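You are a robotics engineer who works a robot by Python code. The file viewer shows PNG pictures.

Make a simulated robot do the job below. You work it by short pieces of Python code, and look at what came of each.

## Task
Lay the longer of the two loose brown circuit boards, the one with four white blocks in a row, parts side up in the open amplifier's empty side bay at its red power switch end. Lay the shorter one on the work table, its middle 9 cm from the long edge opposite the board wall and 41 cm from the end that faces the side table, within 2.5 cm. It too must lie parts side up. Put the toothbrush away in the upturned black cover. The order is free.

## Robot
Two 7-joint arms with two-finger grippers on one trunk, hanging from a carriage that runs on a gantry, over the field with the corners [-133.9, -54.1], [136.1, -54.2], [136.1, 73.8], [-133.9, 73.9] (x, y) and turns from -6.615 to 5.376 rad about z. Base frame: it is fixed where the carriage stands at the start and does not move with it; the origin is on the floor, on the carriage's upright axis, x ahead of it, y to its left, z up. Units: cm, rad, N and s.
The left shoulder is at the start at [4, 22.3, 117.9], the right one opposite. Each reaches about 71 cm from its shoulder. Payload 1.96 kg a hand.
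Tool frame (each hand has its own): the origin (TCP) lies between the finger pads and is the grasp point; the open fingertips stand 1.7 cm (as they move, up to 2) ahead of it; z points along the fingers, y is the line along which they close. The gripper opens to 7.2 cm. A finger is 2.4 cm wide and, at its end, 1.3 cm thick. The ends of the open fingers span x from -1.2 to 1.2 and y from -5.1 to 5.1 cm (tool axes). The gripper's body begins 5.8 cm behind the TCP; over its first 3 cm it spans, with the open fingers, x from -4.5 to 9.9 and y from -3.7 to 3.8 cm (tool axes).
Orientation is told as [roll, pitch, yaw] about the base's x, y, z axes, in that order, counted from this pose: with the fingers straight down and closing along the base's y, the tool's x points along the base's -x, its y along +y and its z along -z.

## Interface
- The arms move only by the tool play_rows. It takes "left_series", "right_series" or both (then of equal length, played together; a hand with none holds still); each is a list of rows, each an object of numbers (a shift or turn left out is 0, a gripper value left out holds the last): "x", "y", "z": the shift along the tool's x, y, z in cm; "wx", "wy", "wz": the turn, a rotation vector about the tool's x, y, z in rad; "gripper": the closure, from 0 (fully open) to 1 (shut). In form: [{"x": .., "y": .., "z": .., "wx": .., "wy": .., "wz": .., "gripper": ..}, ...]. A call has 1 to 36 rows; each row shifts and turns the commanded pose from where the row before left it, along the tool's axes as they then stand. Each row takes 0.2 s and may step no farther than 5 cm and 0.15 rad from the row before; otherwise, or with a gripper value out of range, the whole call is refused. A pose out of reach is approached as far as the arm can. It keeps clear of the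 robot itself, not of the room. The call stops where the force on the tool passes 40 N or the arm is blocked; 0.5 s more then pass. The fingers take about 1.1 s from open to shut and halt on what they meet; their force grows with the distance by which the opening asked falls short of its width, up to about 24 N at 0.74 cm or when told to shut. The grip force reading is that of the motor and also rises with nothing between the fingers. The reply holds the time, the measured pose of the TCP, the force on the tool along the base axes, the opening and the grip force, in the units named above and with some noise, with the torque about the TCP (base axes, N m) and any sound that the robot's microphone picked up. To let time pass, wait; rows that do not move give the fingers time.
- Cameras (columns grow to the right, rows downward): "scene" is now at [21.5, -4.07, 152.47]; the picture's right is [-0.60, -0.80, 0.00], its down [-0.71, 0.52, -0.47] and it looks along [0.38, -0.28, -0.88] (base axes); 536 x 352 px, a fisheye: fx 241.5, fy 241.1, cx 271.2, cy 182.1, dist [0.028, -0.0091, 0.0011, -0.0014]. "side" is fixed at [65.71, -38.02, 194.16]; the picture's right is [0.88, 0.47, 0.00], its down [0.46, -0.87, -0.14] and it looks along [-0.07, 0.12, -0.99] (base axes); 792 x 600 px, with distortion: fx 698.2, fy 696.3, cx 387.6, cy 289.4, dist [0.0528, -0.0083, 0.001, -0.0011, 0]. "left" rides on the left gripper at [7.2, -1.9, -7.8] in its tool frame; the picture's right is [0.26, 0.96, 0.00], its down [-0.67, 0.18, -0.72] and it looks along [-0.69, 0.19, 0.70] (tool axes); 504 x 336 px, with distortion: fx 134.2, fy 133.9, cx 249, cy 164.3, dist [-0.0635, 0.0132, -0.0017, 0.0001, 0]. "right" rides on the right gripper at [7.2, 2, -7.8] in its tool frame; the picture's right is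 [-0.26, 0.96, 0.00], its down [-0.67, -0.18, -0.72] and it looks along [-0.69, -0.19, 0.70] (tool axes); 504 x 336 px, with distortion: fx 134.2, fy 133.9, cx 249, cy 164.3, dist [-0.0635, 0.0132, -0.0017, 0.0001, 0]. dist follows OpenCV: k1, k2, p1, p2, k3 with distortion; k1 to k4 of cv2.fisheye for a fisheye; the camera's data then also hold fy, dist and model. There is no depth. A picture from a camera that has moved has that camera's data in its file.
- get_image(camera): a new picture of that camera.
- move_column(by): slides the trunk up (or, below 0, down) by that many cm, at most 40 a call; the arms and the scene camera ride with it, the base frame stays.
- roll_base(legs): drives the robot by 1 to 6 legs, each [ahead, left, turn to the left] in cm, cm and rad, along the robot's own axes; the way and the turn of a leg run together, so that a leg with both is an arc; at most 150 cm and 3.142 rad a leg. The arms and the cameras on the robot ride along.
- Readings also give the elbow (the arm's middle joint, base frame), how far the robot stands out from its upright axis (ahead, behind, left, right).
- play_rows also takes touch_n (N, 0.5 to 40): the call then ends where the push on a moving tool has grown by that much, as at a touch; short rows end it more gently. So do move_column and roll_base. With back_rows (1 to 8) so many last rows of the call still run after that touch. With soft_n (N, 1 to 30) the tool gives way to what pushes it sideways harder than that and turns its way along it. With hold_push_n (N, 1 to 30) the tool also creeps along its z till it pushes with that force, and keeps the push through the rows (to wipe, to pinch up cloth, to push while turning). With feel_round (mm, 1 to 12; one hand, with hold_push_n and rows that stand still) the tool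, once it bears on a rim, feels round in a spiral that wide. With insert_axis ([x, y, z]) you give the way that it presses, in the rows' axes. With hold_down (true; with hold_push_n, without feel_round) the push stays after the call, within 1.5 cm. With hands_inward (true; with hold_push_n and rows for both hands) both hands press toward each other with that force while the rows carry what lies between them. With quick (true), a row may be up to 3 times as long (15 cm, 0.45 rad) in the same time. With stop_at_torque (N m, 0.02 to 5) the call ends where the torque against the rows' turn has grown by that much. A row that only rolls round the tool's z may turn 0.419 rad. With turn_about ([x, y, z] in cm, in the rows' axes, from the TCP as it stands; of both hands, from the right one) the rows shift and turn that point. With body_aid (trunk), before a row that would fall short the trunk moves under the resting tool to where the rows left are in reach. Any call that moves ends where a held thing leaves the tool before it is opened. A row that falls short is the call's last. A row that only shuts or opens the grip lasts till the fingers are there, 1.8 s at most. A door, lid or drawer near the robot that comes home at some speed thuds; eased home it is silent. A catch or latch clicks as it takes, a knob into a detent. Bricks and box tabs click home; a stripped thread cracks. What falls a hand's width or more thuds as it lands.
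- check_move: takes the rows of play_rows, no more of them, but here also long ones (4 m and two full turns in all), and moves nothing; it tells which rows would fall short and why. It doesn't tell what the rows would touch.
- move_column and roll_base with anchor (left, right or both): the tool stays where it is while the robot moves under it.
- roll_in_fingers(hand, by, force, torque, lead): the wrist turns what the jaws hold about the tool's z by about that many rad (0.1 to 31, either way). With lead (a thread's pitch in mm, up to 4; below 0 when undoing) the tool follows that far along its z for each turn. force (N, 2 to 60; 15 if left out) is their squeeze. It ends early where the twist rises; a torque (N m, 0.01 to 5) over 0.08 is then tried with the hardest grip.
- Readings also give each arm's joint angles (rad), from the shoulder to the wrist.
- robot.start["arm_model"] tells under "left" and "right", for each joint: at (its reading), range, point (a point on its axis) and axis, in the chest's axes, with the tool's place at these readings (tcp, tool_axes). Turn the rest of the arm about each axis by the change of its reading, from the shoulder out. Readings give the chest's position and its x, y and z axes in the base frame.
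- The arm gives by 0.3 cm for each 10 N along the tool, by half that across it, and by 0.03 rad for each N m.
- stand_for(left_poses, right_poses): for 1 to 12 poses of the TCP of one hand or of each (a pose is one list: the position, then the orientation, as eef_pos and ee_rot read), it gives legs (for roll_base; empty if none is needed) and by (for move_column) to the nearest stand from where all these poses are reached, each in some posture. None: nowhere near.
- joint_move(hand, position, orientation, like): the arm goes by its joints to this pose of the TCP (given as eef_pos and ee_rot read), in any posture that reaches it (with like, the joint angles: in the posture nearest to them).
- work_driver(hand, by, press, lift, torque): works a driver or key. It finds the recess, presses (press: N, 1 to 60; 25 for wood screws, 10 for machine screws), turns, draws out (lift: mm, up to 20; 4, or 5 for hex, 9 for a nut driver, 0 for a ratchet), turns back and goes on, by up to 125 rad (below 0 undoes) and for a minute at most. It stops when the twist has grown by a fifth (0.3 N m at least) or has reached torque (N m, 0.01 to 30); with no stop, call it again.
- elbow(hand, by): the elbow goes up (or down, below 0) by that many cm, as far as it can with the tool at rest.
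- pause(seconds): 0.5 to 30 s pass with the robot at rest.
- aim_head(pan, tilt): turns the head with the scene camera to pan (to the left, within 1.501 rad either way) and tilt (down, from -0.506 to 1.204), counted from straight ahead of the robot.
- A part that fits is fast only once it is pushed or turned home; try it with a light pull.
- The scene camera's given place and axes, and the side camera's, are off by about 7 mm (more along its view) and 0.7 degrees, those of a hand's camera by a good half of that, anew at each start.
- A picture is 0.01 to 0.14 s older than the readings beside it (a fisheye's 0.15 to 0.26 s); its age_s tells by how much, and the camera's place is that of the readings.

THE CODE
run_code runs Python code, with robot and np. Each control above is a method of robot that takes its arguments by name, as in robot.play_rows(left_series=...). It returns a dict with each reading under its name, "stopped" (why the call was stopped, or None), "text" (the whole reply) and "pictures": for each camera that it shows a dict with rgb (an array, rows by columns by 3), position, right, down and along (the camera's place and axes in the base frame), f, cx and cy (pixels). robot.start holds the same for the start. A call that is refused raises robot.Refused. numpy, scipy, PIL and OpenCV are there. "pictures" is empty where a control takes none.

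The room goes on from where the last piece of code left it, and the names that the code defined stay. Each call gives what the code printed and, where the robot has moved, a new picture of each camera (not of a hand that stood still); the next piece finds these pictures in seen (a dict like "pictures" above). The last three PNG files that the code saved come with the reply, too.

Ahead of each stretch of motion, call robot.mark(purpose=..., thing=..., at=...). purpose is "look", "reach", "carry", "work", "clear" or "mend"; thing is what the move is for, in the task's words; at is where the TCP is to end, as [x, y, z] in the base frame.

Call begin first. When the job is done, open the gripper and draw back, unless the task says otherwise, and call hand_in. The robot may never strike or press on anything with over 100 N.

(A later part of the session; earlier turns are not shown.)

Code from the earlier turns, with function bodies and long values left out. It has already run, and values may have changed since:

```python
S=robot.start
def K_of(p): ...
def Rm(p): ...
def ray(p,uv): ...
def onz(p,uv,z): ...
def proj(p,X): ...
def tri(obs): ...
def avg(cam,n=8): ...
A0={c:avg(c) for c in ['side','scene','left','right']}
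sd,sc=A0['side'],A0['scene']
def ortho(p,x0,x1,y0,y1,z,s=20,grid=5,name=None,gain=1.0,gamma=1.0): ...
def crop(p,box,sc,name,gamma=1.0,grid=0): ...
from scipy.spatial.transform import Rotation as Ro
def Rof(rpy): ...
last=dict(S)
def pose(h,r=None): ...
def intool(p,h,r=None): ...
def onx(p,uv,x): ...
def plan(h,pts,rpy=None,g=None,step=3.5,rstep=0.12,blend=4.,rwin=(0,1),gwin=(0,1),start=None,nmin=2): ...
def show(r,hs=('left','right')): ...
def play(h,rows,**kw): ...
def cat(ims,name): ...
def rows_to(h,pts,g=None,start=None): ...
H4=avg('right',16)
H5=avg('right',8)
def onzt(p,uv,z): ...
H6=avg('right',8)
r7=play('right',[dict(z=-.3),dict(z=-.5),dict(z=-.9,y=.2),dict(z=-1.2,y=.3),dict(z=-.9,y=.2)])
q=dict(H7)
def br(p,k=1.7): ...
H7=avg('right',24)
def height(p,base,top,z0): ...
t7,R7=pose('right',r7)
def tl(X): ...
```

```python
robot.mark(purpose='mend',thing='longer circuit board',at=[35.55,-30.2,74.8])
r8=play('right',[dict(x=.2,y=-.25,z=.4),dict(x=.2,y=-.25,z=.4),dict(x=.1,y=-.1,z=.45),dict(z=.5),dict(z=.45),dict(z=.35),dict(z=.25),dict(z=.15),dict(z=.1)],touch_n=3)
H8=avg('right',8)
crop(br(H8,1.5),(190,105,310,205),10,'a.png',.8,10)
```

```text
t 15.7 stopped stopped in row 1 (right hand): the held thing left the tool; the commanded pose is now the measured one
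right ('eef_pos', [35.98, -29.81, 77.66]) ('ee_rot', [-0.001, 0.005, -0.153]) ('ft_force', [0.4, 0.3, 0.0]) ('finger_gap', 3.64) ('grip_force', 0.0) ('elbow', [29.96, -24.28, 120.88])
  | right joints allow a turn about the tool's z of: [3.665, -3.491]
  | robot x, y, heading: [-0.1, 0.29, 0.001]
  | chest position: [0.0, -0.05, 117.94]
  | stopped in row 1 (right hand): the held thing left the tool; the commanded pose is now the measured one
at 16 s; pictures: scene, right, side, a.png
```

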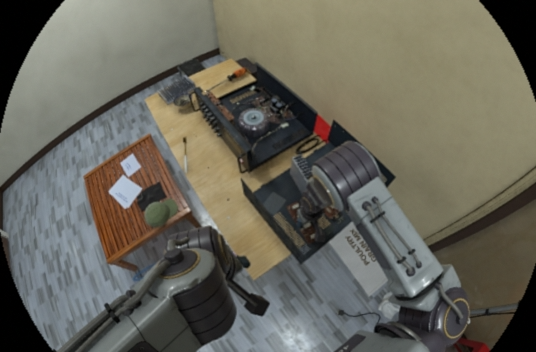

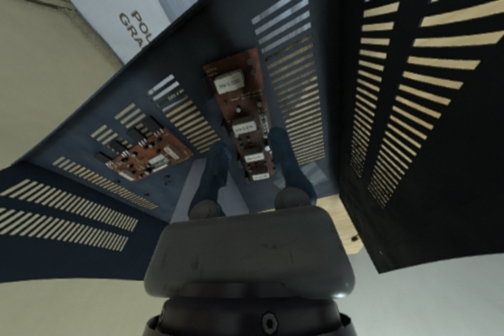

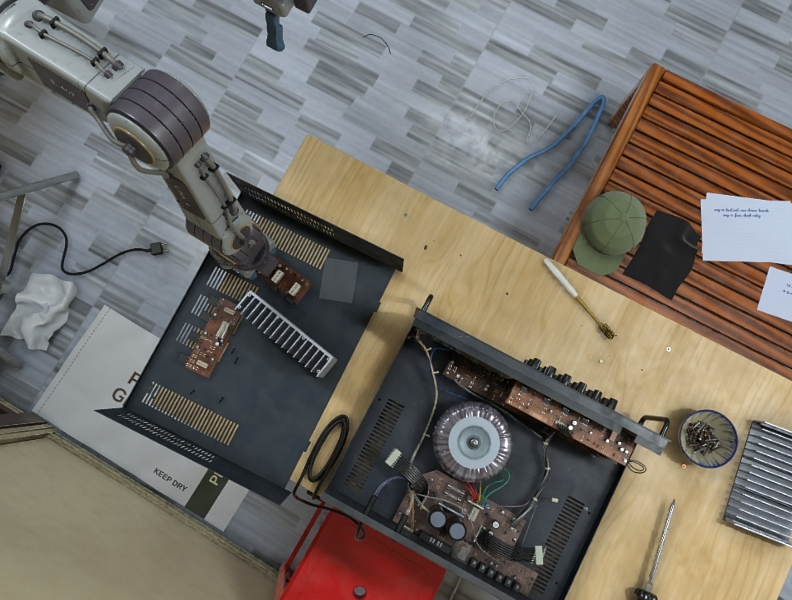

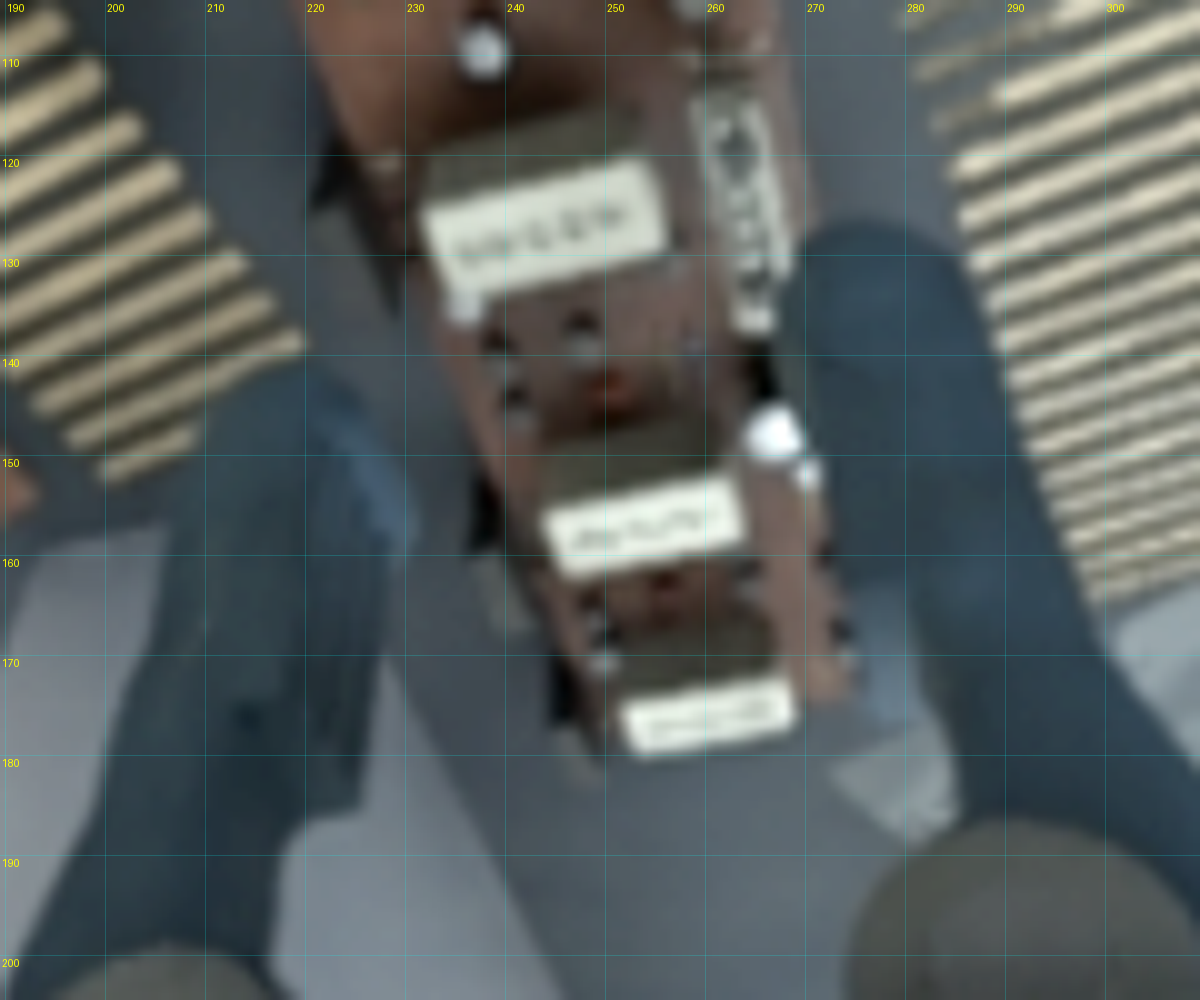

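```python
r8=play('right',[dict(x=.2,y=-.25,z=.4,gripper=.38),dict(x=.15,y=-.25,z=.4),dict(z=.4),dict(z=.45),dict(z=.45),dict(z=.35),dict(z=.25),dict(z=.15),dict(z=.1)],touch_n=3)
H8=avg('right',8)
crop(br(H8,1.5),(190,105,310,205),10,'a.png',.8,10)
```

```text
t 17.9 stopped stopped in row 8 (right hand): the force on the tool changed by as much as was asked; the commanded pose now lies on the row's line, as far along as the tool got
right ('eef_pos', [35.54, -30.25, 75.18]) ('ee_rot', [0.002, 0.001, -0.153]) ('ft_force', [0.1, 0.4, 0.8]) ('finger_gap', 4.43) ('grip_force', 0.1) ('elbow', [29.99, -24.64, 118.57])
  | right joints allow a turn about the tool's z of: [3.665, -3.665]
  | robot x, y, heading: [-0.1, 0.29, 0.001]
  | chest position: [0.0, -0.05, 117.94]
  | stopped in row 8 (right hand): the force on the tool changed by as much as was asked; the commanded pose now lies on the row's line, as far along as the tool got
at 18 s; pictures: scene, right, side, a.png
```

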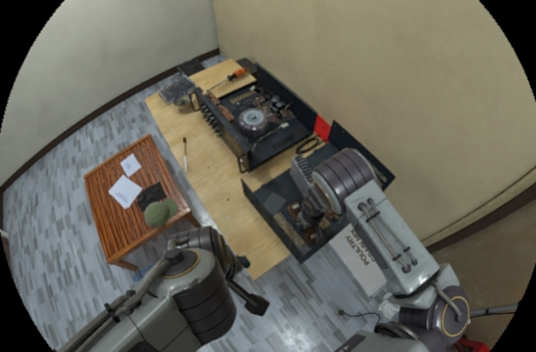

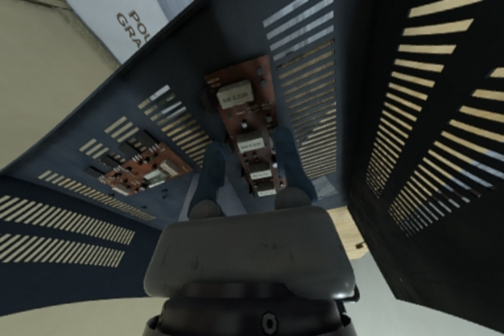

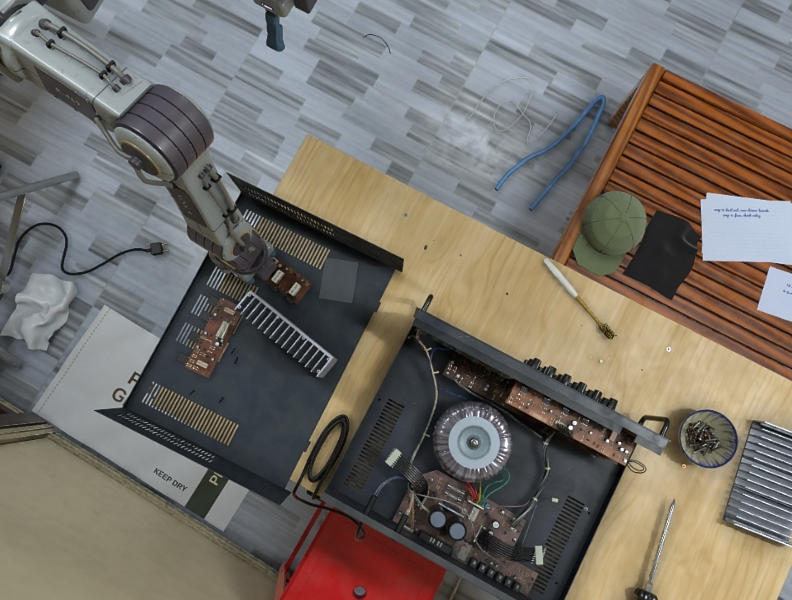

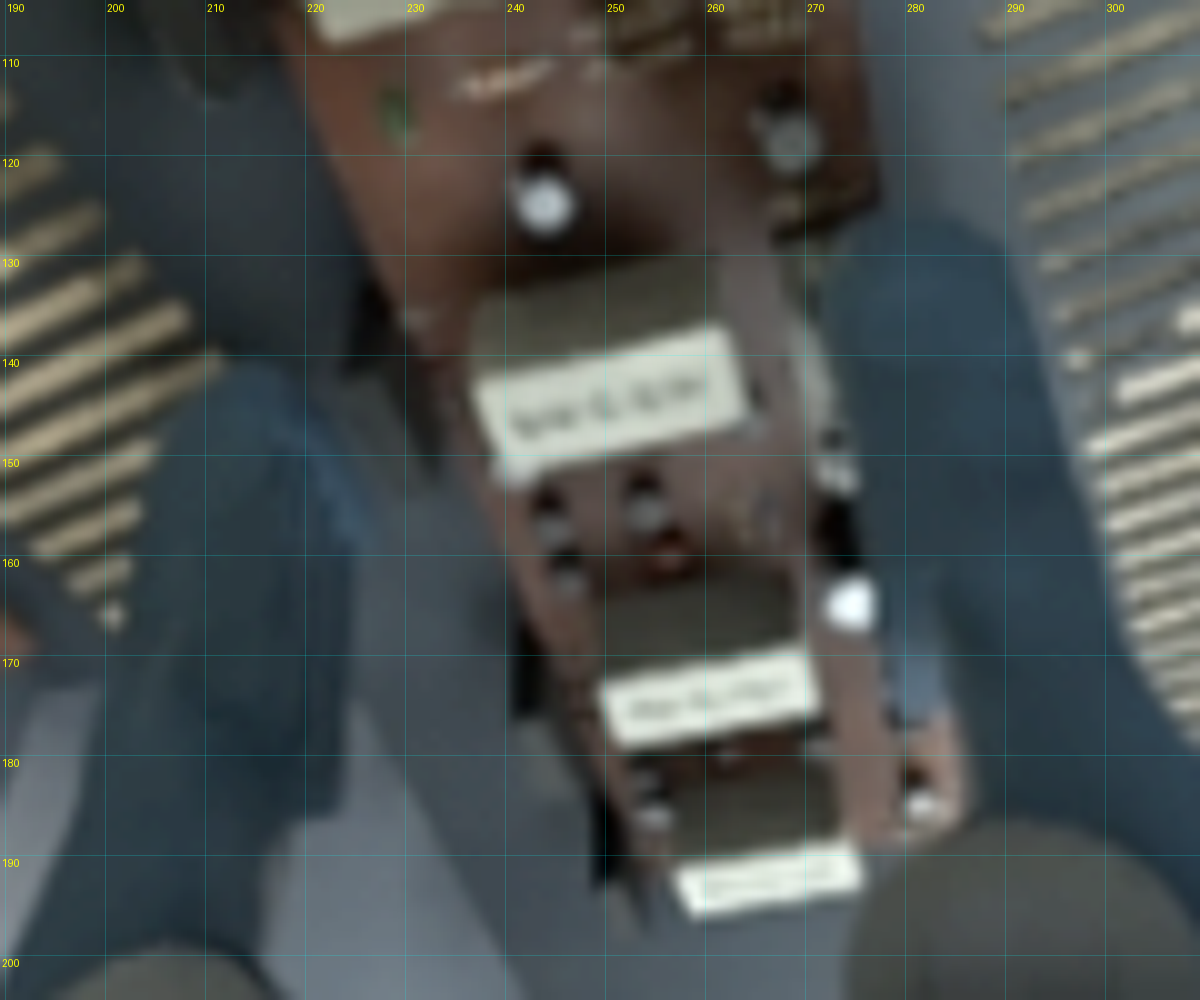

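```python
robot.mark(purpose='mend',thing='longer circuit board',at=[35.85,-29.7,74.5])
r9=play('right',[dict(y=.3,z=-.05,gripper=.27),dict(y=.28,x=-.15),dict(z=.3,x=-.1),dict(z=.35),dict(gripper=.36),dict(gripper=.45),dict(gripper=.56)])
H9=avg('right',8)
crop(br(H9,1.5),(190,105,310,205),10,'a.png',.8,10)
```

```text
t 20.8 stopped None
right ('eef_pos', [36.06, -29.85, 75.27]) ('ee_rot', [0.011, 0.004, -0.153]) ('ft_force', [-2.6, -2.1, 17.0]) ('finger_gap', 3.65) ('grip_force', 11.8) ('elbow', [29.92, -24.88, 118.88])
  | right joints allow a turn about the tool's z of: [3.665, -3.665]
  | robot x, y, heading: [-0.1, 0.29, 0.001]
  | chest position: [0.01, -0.15, 117.96]
at 21 s; pictures: scene, right, side, a.png
```

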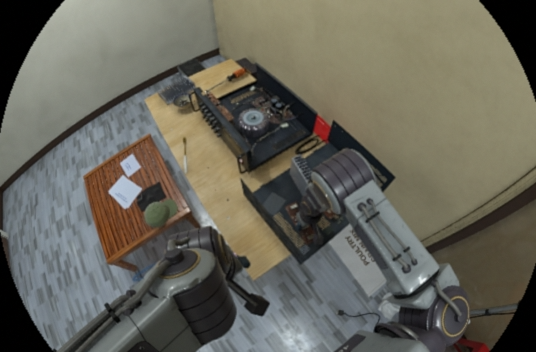

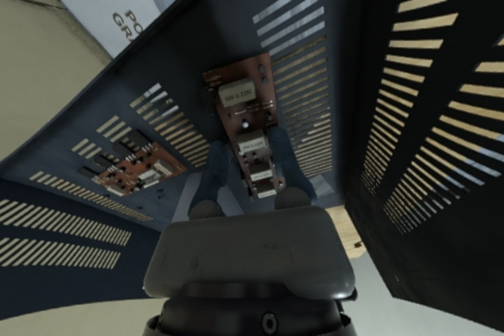

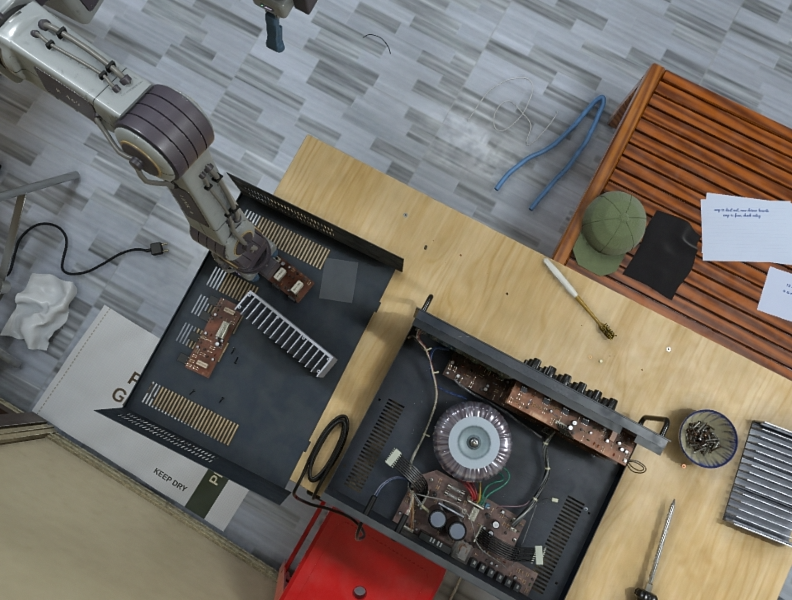

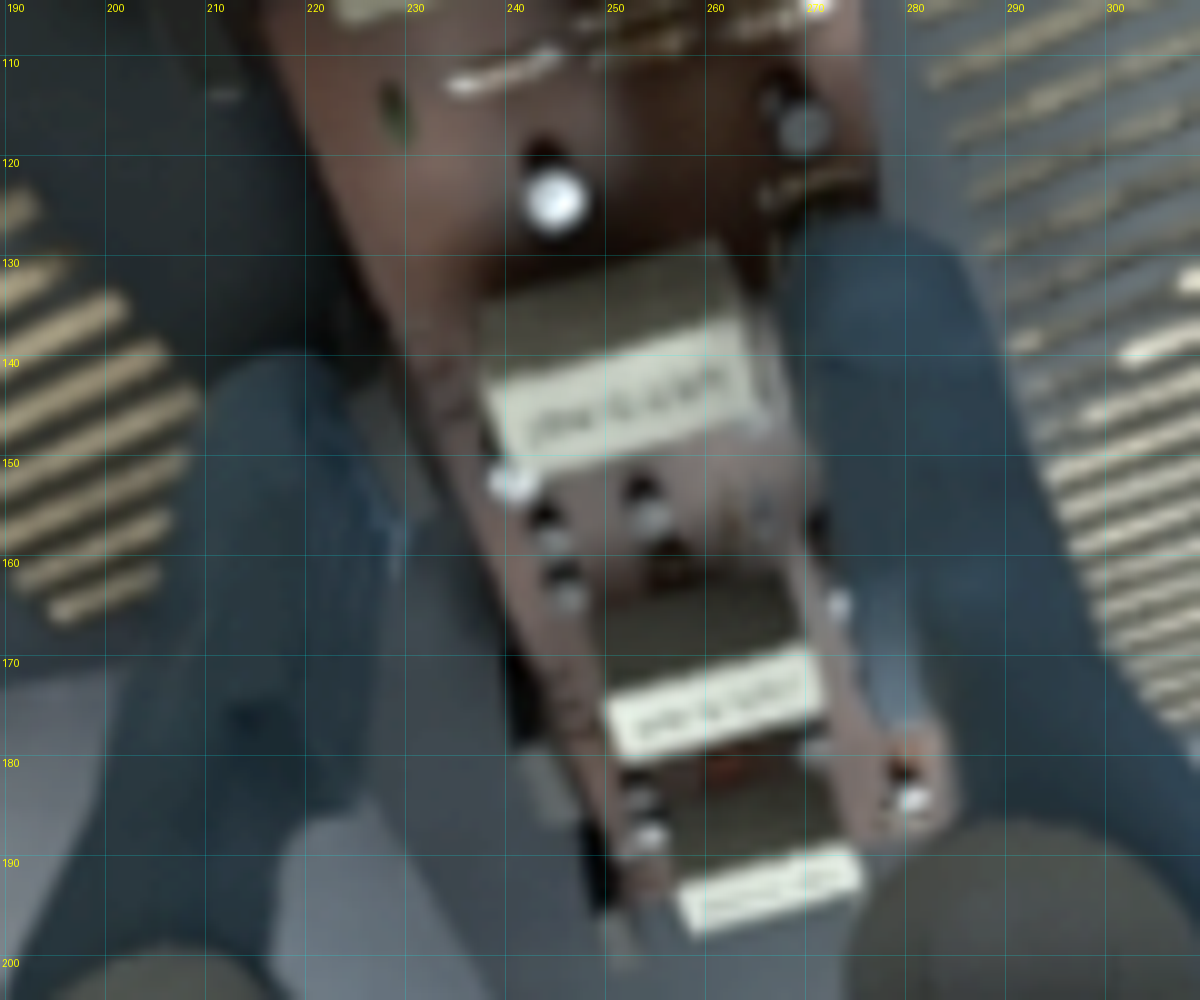

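```python
robot.mark(purpose='mend',thing='longer circuit board',at=[36.0,-29.8,75.2])
r10=play('right',[dict(z=-.25,gripper=.64),dict(z=-.15,gripper=.75),dict(gripper=1.0)])
H10=avg('right',8)
crop(br(H10,1.5),(190,105,310,205),10,'a.png',.8,10)
```

```text
t 22.1 stopped None
right ('eef_pos', [36.03, -29.71, 75.24]) ('ee_rot', [0.004, 0.004, -0.154]) ('ft_force', [0.1, -0.7, 7.2]) ('finger_gap', 3.57) ('grip_force', 23.6) ('elbow', [29.92, -24.94, 118.7])
  | right joints allow a turn about the tool's z of: [3.665, -3.665]
  | robot x, y, heading: [-0.1, 0.29, 0.001]
  | chest position: [0.02, -0.07, 117.88]
at 22 s; pictures: scene, side, a.png
```

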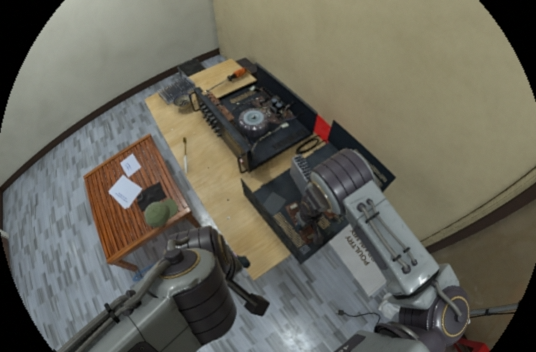

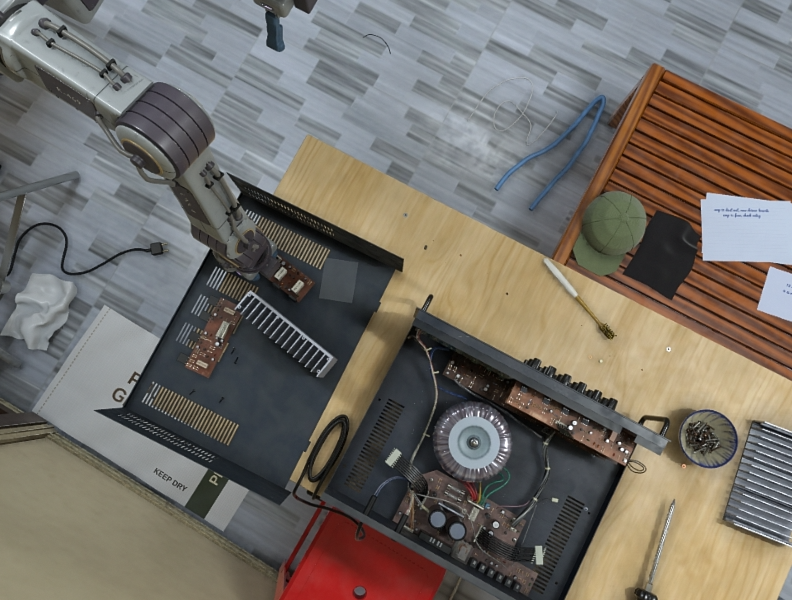

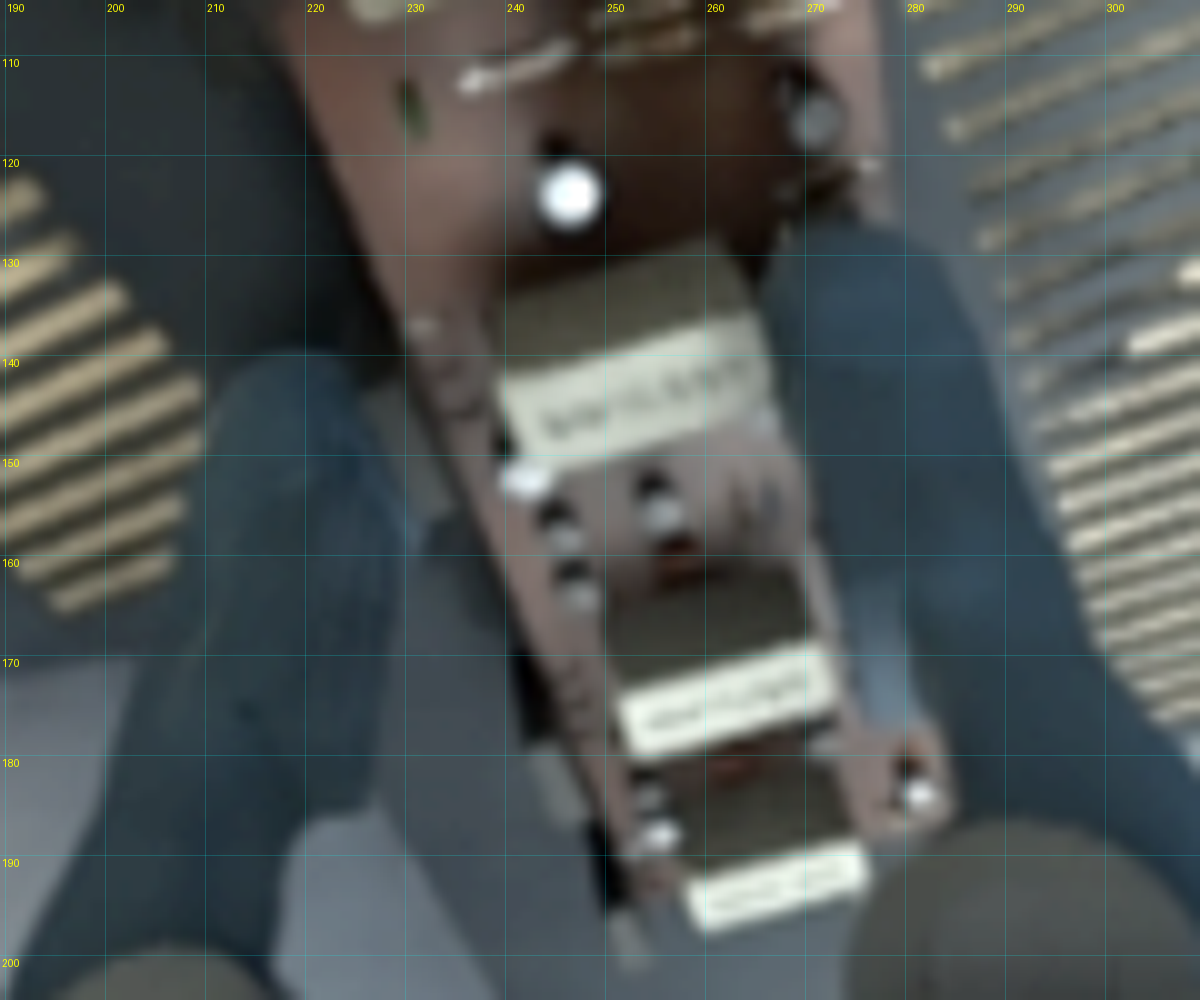

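```python
robot.mark(purpose='carry',thing='longer circuit board',at=[36.0,-29.7,78.5])
r11=play('right',[dict(z=-.25),dict(z=-.35),dict(z=-.6),dict(z=-.9),dict(z=-.9),dict(z=-.5)])
H11=avg('right',8)
crop(br(H11,1.5),(190,105,310,205),10,'a.png',.8,10)
```

```text
t 23.6 stopped None
right ('eef_pos', [35.79, -29.8, 78.28]) ('ee_rot', [0.003, 0.004, -0.154]) ('ft_force', [-0.6, -0.3, -0.2]) ('finger_gap', 3.57) ('grip_force', 23.6) ('elbow', [29.87, -24.17, 121.92])
  | right joints allow a turn about the tool's z of: [3.491, -3.491]
  | robot x, y, heading: [-0.1, 0.29, 0.001]
  | chest position: [-0.0, -0.03, 117.87]
at 24 s; pictures: scene, right, side, a.png
```

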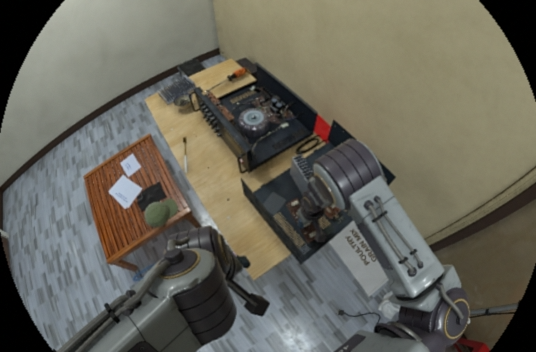

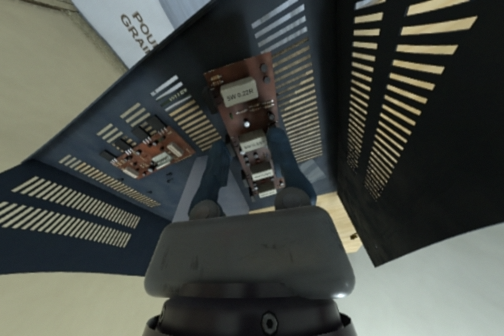

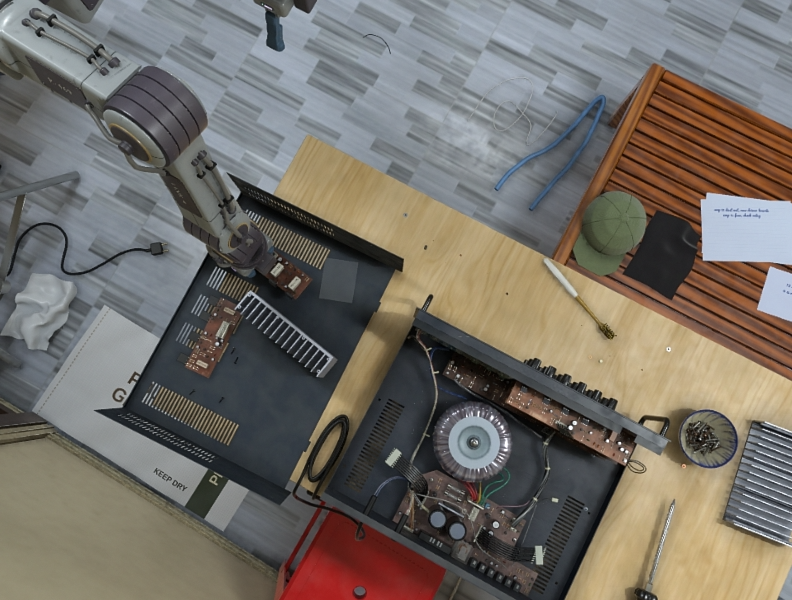

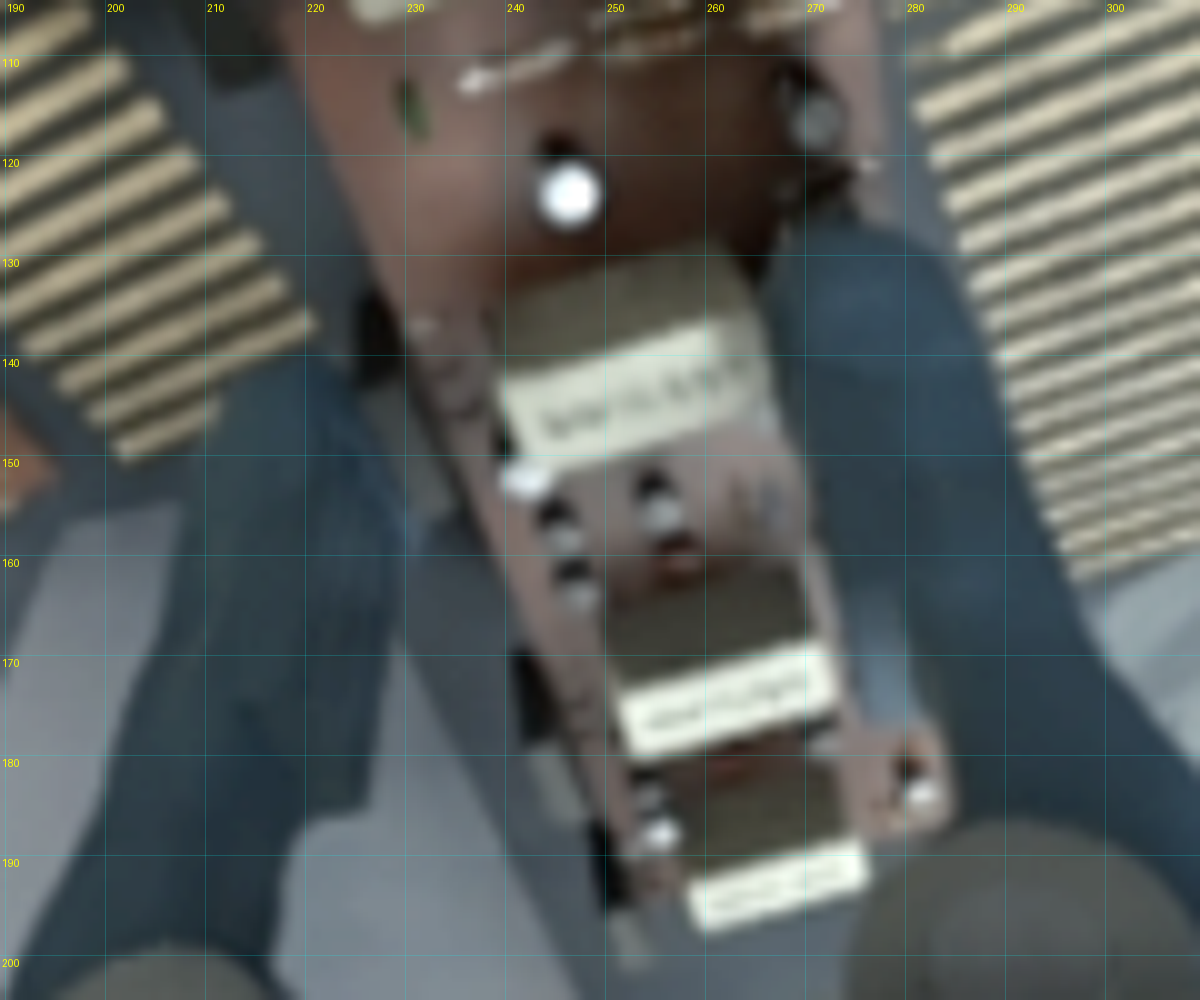

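```python
cat([crop(br(H11,1.4),(190,40,300,205),7,None,.8,10),crop(br(H7,1.4),(190,35,300,200),7,None,.8,10)],'a.png')
cat([crop(br(A0['left'],1.6),(30,110,190,220),9,None,.7,10)],'b.png')
crop(br(sc,1.4),(215,80,335,190),9,'c.png',.7,10)
```

```text
at 24 s; pictures: a.png, b.png, c.png
```

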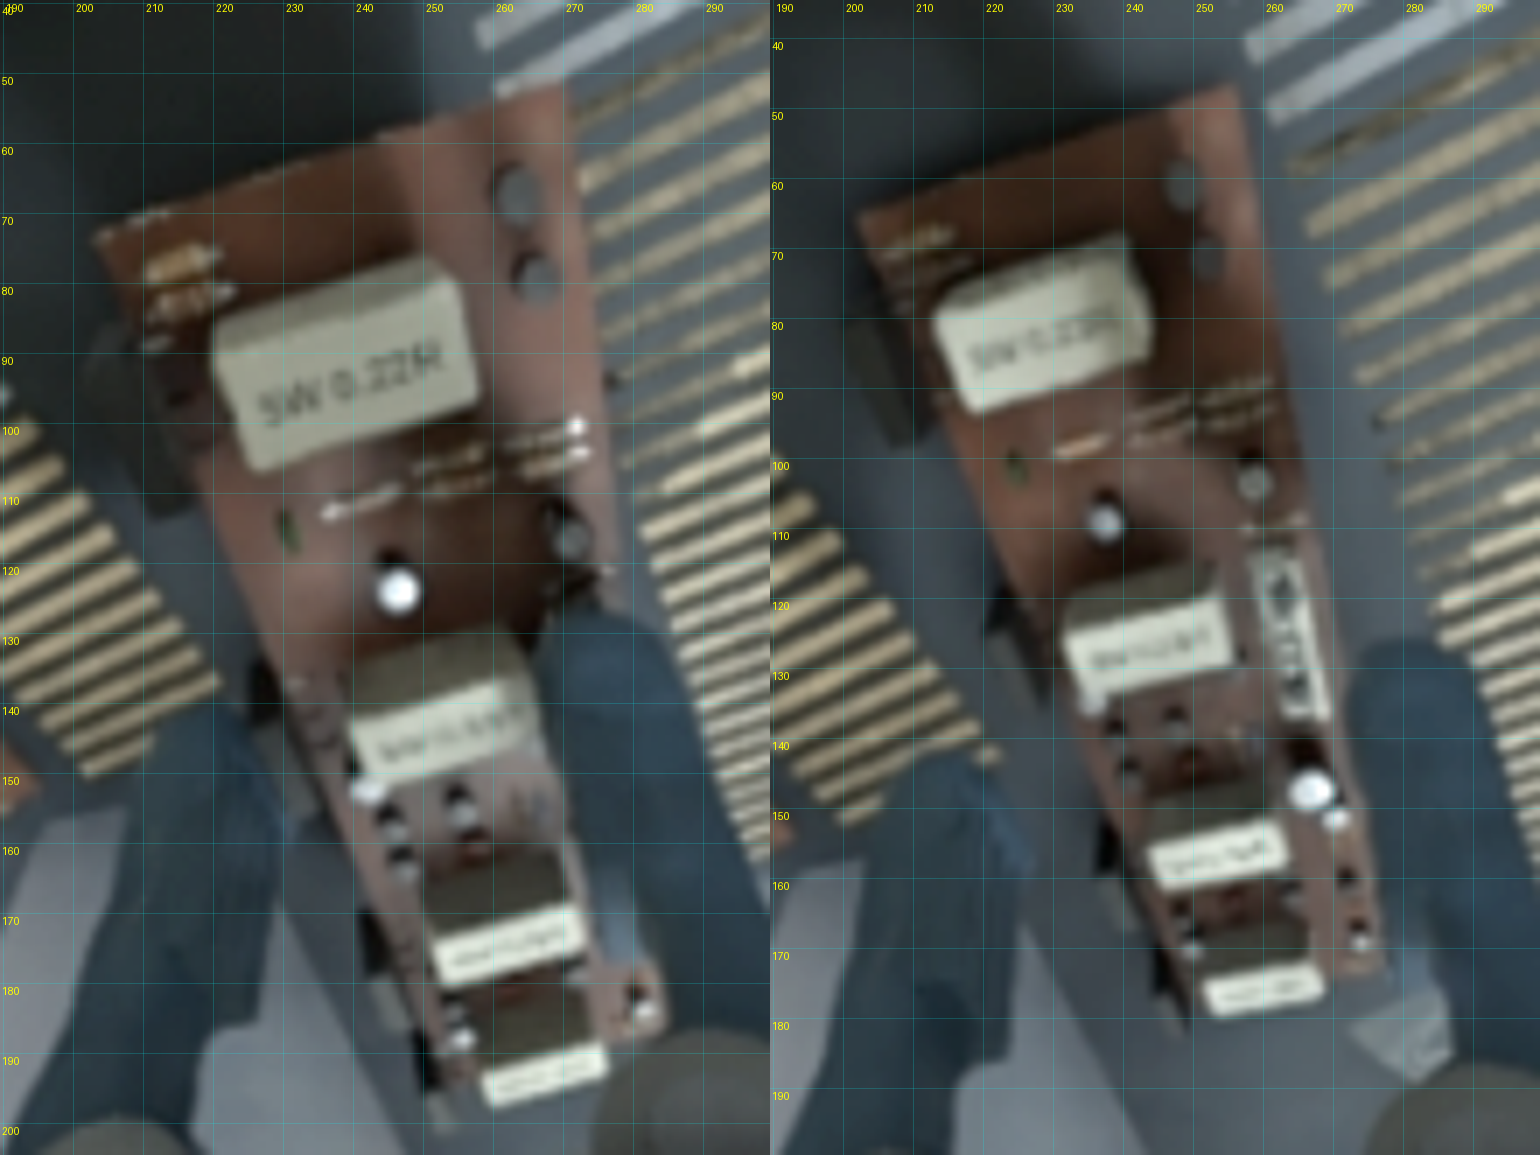

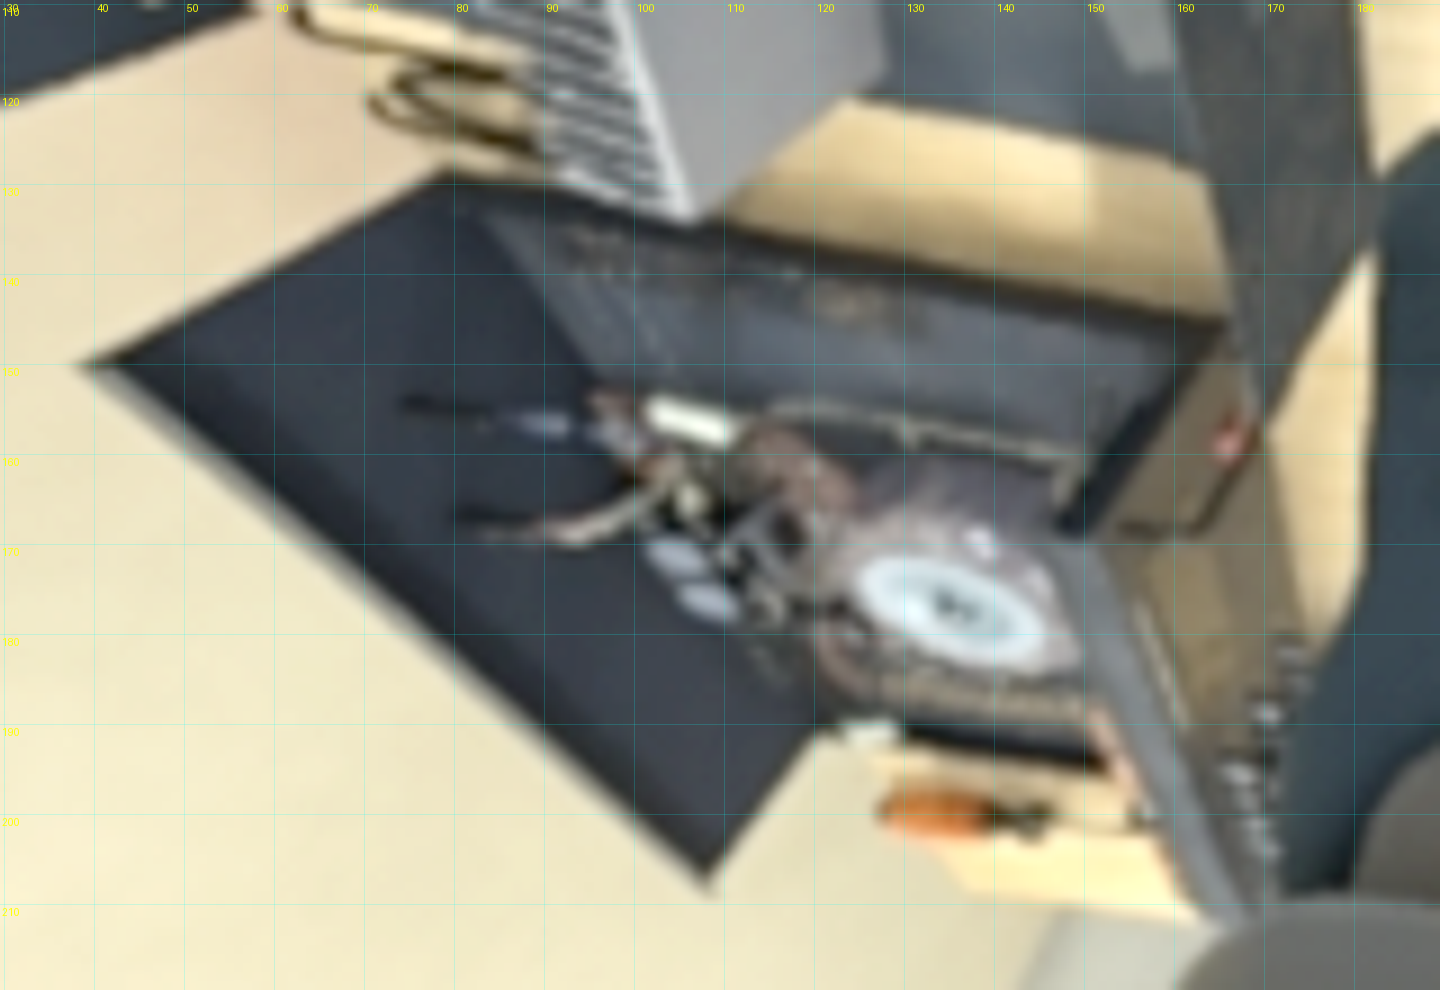

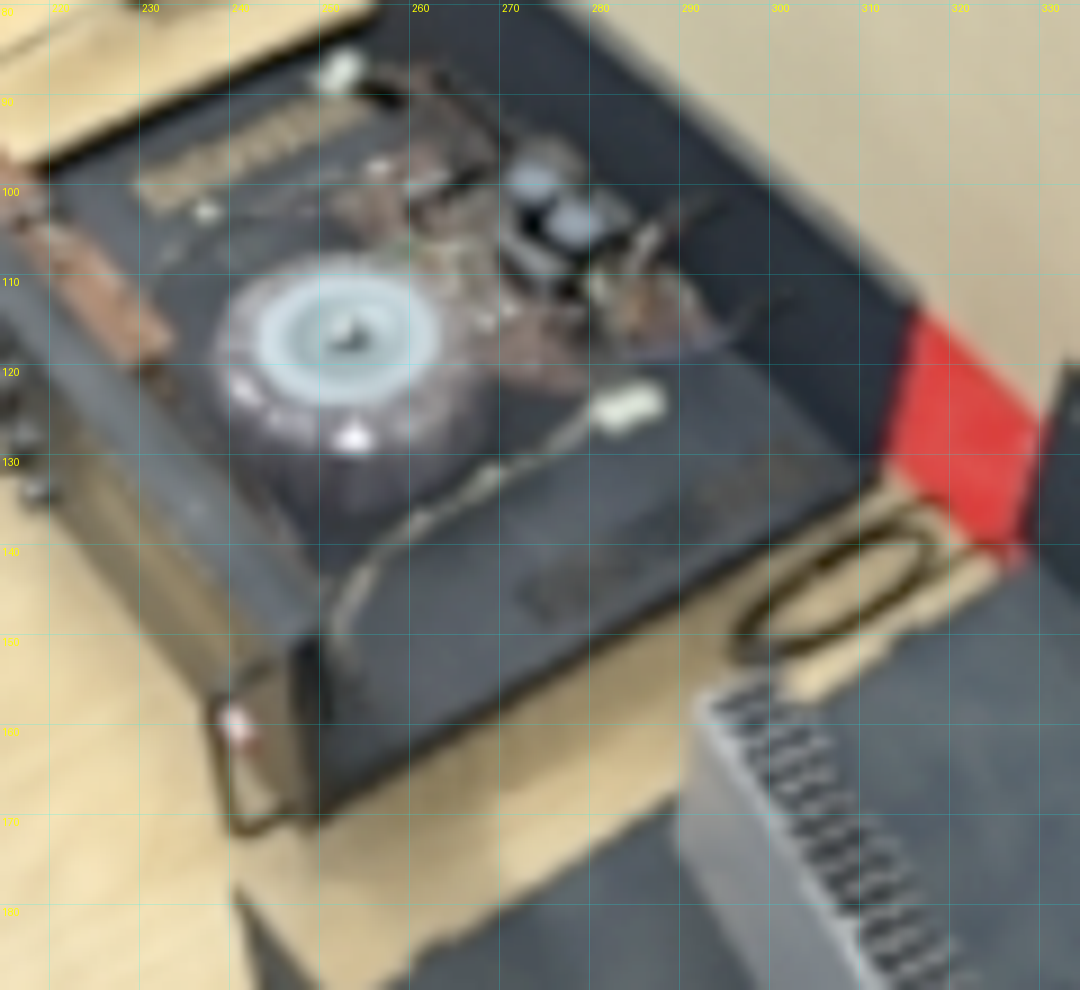

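```python
from scipy.optimize import least_squares
cor=[((201.3,65),72.5,(202.3,73)),((256,46.3),72.5,(270.3,50.5)),((277.3,172.7),72.5,(285,186.5)),
((212.5,79.3),73.72,(219.7,90)),((218.3,93.8),73.72,(225.8,107.3)),((237.5,109.2),73.3,(246.3,124)),((231.2,124.8),73.72,(239,142.7)),
((243.2,155.7),73.72,(251.2,174.3)),((261.8,151.3),73.72,(271.3,168.3)),((251.5,174.7),73.72,(258,193)),((268.7,177),73.72,(276.3,193)),((274,169),73.2,(281.4,183.8)),((249.7,170),73.2,(255.6,187.8)),((224.7,101.2),72.7,(230.7,115.5)),((258.7,103.5),73.3,(271,116.7))]
Xb=np.array([onz(H7,a,z) for a,z,b in cor]);U=np.array([b for a,z,b in cor])
c1,c2,c3=Xb[:3];ub=(c3-c2)/np.linalg.norm(c3-c2);vb=np.cross([0,0,1],ub);cb=(c1+c2)/2+ub*7.6
Bp=(Xb-cb)@np.stack([-ub,vb,[0,0,-1]],1)   # board frame, tool-like axes
T11=intool(H11,'right',r11)
res=least_squares(lambda x:(proj(T11,Bp@Ro.from_rotvec(x[:3]).as_matrix().T+x[3:])-U).ravel(),[0,0,0,-2,.5,2.5])
print(np.degrees(res.x[:3]),res.x[3:],res.fun.std());BinT=res.x
sdc=dict(sd);sdc['position']=sd['position']+[-.7,-1.0,-.5]
L0=A0['left'];Rr0=A0['right']
cp=proj(sd,(72,-47.8,73.5))
print('plug',tri([(sdc,cp),(L0,(106.2,156.2)),(Rr0,(238.5,192.8))]))
print('rear top corner',tri([(sdc,proj(sd,(64.3,-59.3,73.5))),(L0,(38,150)),(sc,(317,112.5))]))
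print('front top corner',tri([(sdc,proj(sd,(64.3,-26.4,73.5))),(L0,(147,168))]))
print('lip',onz(L0,[(110,134),(160,144),(80,128.3)],73),onz(L0,[(110,137),(160,147.5),(83,132)],74.3))
print('rear wire',tri([(sdc,proj(sd,(72.2,-54.8,73.5))),(L0,(83,155.5))]))
print('slots',onz(sdc,proj(sd,[(66.7,-39.5,73.5),(69.7,-39.5,73.5),(64.4,-40,73.5),(71,-48,73.5)]),73.3))
for yw in (1.571,-1.571):
    print(robot.stand_for(right_poses=[[68,-42,76,0,0,yw],[68,-42,92,0,0,yw]],left_poses=[[84,-8,74,0,0,-.4]]))
```

```text
[ 8.4  -0.49  1.85] [-1.53  0.73  2.45] 0.3693769592362792
plug (array([ 70.97, -48.35,  78.58]), [array([-0.2, -0.1]), array([0.2, 0.3]), array([-0.2, -0.1])])
rear top corner (array([ 63.81, -57.81,  86.27]), [array([ 0.8, -0.7]), array([1.6, 0.3]), array([ 1. , -0.2])])
front top corner (array([ 64.01, -28.22,  85.57]), [array([ 2.7, -1.4]), array([-1.3, -0.8])])
lip [[ 63.85 -47.75  73.  ]
 [ 63.96 -29.04  73.  ]
 [ 63.98 -58.15  73.  ]] [[ 64.18 -47.02  74.3 ]
 [ 64.62 -28.59  74.3 ]
 [ 64.32 -56.34  74.3 ]]
rear wire (array([ 70.91, -54.99,  80.26]), [array([-1.7,  0.5]), array([1. , 0.5])])
slots [[ 66.   -40.5   73.3 ]
 [ 68.99 -40.5   73.3 ]
 [ 63.71 -41.    73.3 ]
 [ 70.29 -48.98  73.3 ]]
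{'stopped': None, 'text': 'legs: [[37.5, -15.0, 0.0], [0.0, 0.0, -0.262]]\nby: -10.0', 'legs': [[37.5, -15.0, 0.0], [0.0, 0.0, -0.262]], 'by': -10.0, 'pictures': {}}
{'stopped': None, 'text': 'legs: [[37.5, -15.0, 0.0], [0.0, 0.0, -0.262]]\nby: -10.0', 'legs': [[37.5, -15.0, 0.0], [0.0, 0.0, -0.262]], 'by': -10.0, 'pictures': {}}
at 24 s; pictures: scene, side
```

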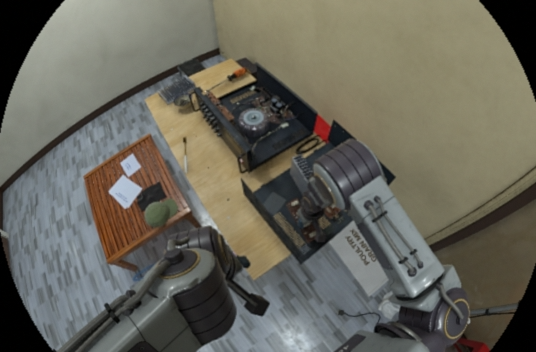

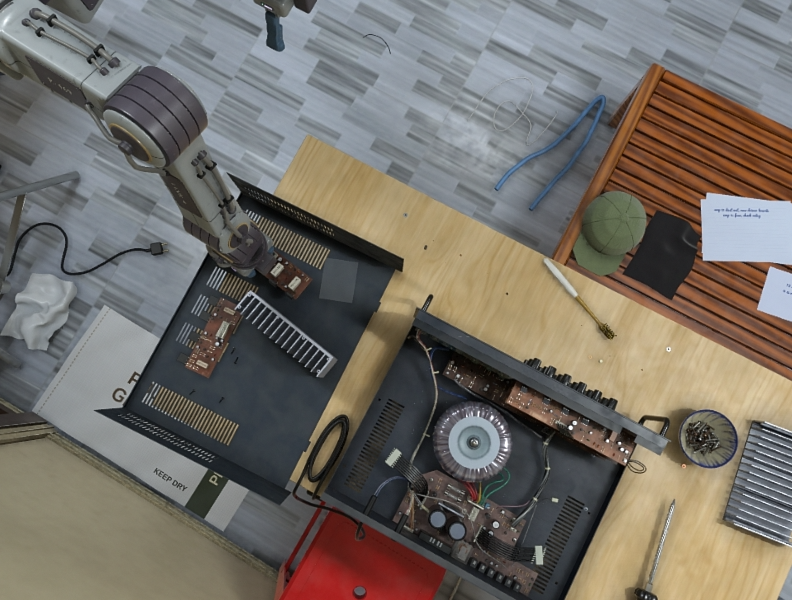

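```python
AM=S['arm_model']
def fk(h,q):
    m=AM[h];R=np.eye(3);t=np.zeros(3);pts=[]
    for i in range(7):
        a=np.array(m['axis'][i]);p=np.array(m['point'][i]);pts.append(R@p+t)
        Ri=Ro.from_rotvec(a/np.linalg.norm(a)*(q[i]-m['at'][i])).as_matrix()
        t=t+R@(p-Ri@p);R=R@Ri
    return R@np.array(m['tcp'])+t,R@np.array(m['tool_axes']).T,pts
def ik(h,pos,R,stand,q0=None):
    Rc=Ro.from_euler('z',stand[3]).as_matrix();p=Rc.T@(np.array(pos)-stand[:3]);Rt_=Rc.T@R
    rg=np.array(AM[h]['range']);q0=np.array(last[h+'_joint angles'] if q0 is None else q0)
    def f(q):
        a,b,_=fk(h,q);return np.r_[a-p,30*Ro.from_matrix(b.T@Rt_).as_rotvec(),.02*(q-q0),.3*np.maximum(0,.3-np.minimum(q-rg[:,0],rg[:,1]-q))]
    r=least_squares(f,np.clip(q0,rg[:,0]+.01,rg[:,1]-.01),bounds=(rg[:,0],rg[:,1]),max_nfev=60)
    return r.x,np.linalg.norm(r.fun[:6]),np.minimum(r.x-rg[:,0],rg[:,1]-r.x).min()
print(robot.stand_for(right_poses=[[68,-43,76,0,0,1.57],[68,-43,94,0,0,1.57],[35,-45,74,0,0,1.57],[35,-45,92,0,0,1.57]],left_poses=[[85,-8.5,74,0,0,-.4],[44,-29,74,0,0,-.1]])['text'])
for st in [(42,-6,118,-.7),(45,-8,118,-.8),(48,-6,118,-.95),(45,-10,118,-.7),(50,-5,118,-1.1),(42,-10,118,-.8)]:
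    st=np.array(st);o=[]
    for h,p,yw in [('right',(68,-43,76),1.57),('right',(68,-43,94),1.57),('right',(35,-45,74),1.57),('right',(35,-45,92),1.57),('left',(85,-8.5,74),-.4),('left',(85,-8.5,92),-.4),('left',(62,-15,92),-.3),('left',(43,-29,92),-.1),('left',(43,-29,74),-.1)]:
        q,e,m=ik(h,p,Rof([0,0,yw]),st);o.append((round(e,1),round(m,2)))
    print(st,[(float(a),float(b)) for a,b in o])
```

```text
legs: [[52.5, -37.5, 0.0], [0.0, 0.0, -0.262]]
by: 10.0
[ 42.   -6.  118.   -0.7] [(0.0, 0.27), (0.0, 0.28), (0.0, 0.31), (0.0, 0.0), (0.0, 0.85), (0.0, 0.47), (0.0, 0.17), (6.4, 0.0), (0.4, 0.0)]
[ 45.   -8.  118.   -0.8] [(0.0, 0.26), (0.0, 0.28), (0.0, 0.3), (0.7, 0.0), (0.0, 0.67), (0.0, 0.23), (0.0, 0.0), (6.4, 0.0), (0.0, 0.03)]
[ 48.    -6.   118.    -0.95] [(0.0, 0.23), (0.0, 0.27), (0.0, 0.3), (0.0, 0.07), (0.0, 0.53), (0.0, 0.03), (0.0, 0.0), (6.7, 0.0), (0.9, 0.0)]
[ 45.  -10.  118.   -0.7] [(0.0, 0.28), (0.0, 0.29), (0.0, 0.34), (3.4, 0.0), (0.0, 0.71), (0.0, 0.27), (0.2, 0.0), (7.4, 0.0), (0.0, 0.06)]
[ 50.   -5.  118.   -1.1] [(0.0, 0.06), (0.0, 0.24), (0.0, 0.29), (0.0, 0.1), (0.0, 0.42), (2.4, 0.0), (0.4, 0.0), (5.8, 0.0), (1.1, 0.0)]
[ 42.  -10.  118.   -0.8] [(0.0, 0.22), (0.0, 0.27), (0.0, 0.3), (1.7, 0.0), (0.0, 0.73), (0.0, 0.29), (1.6, 0.0), (3.8, 0.0), (0.0, 0.11)]
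at 24 s; pictures: scene, side
```

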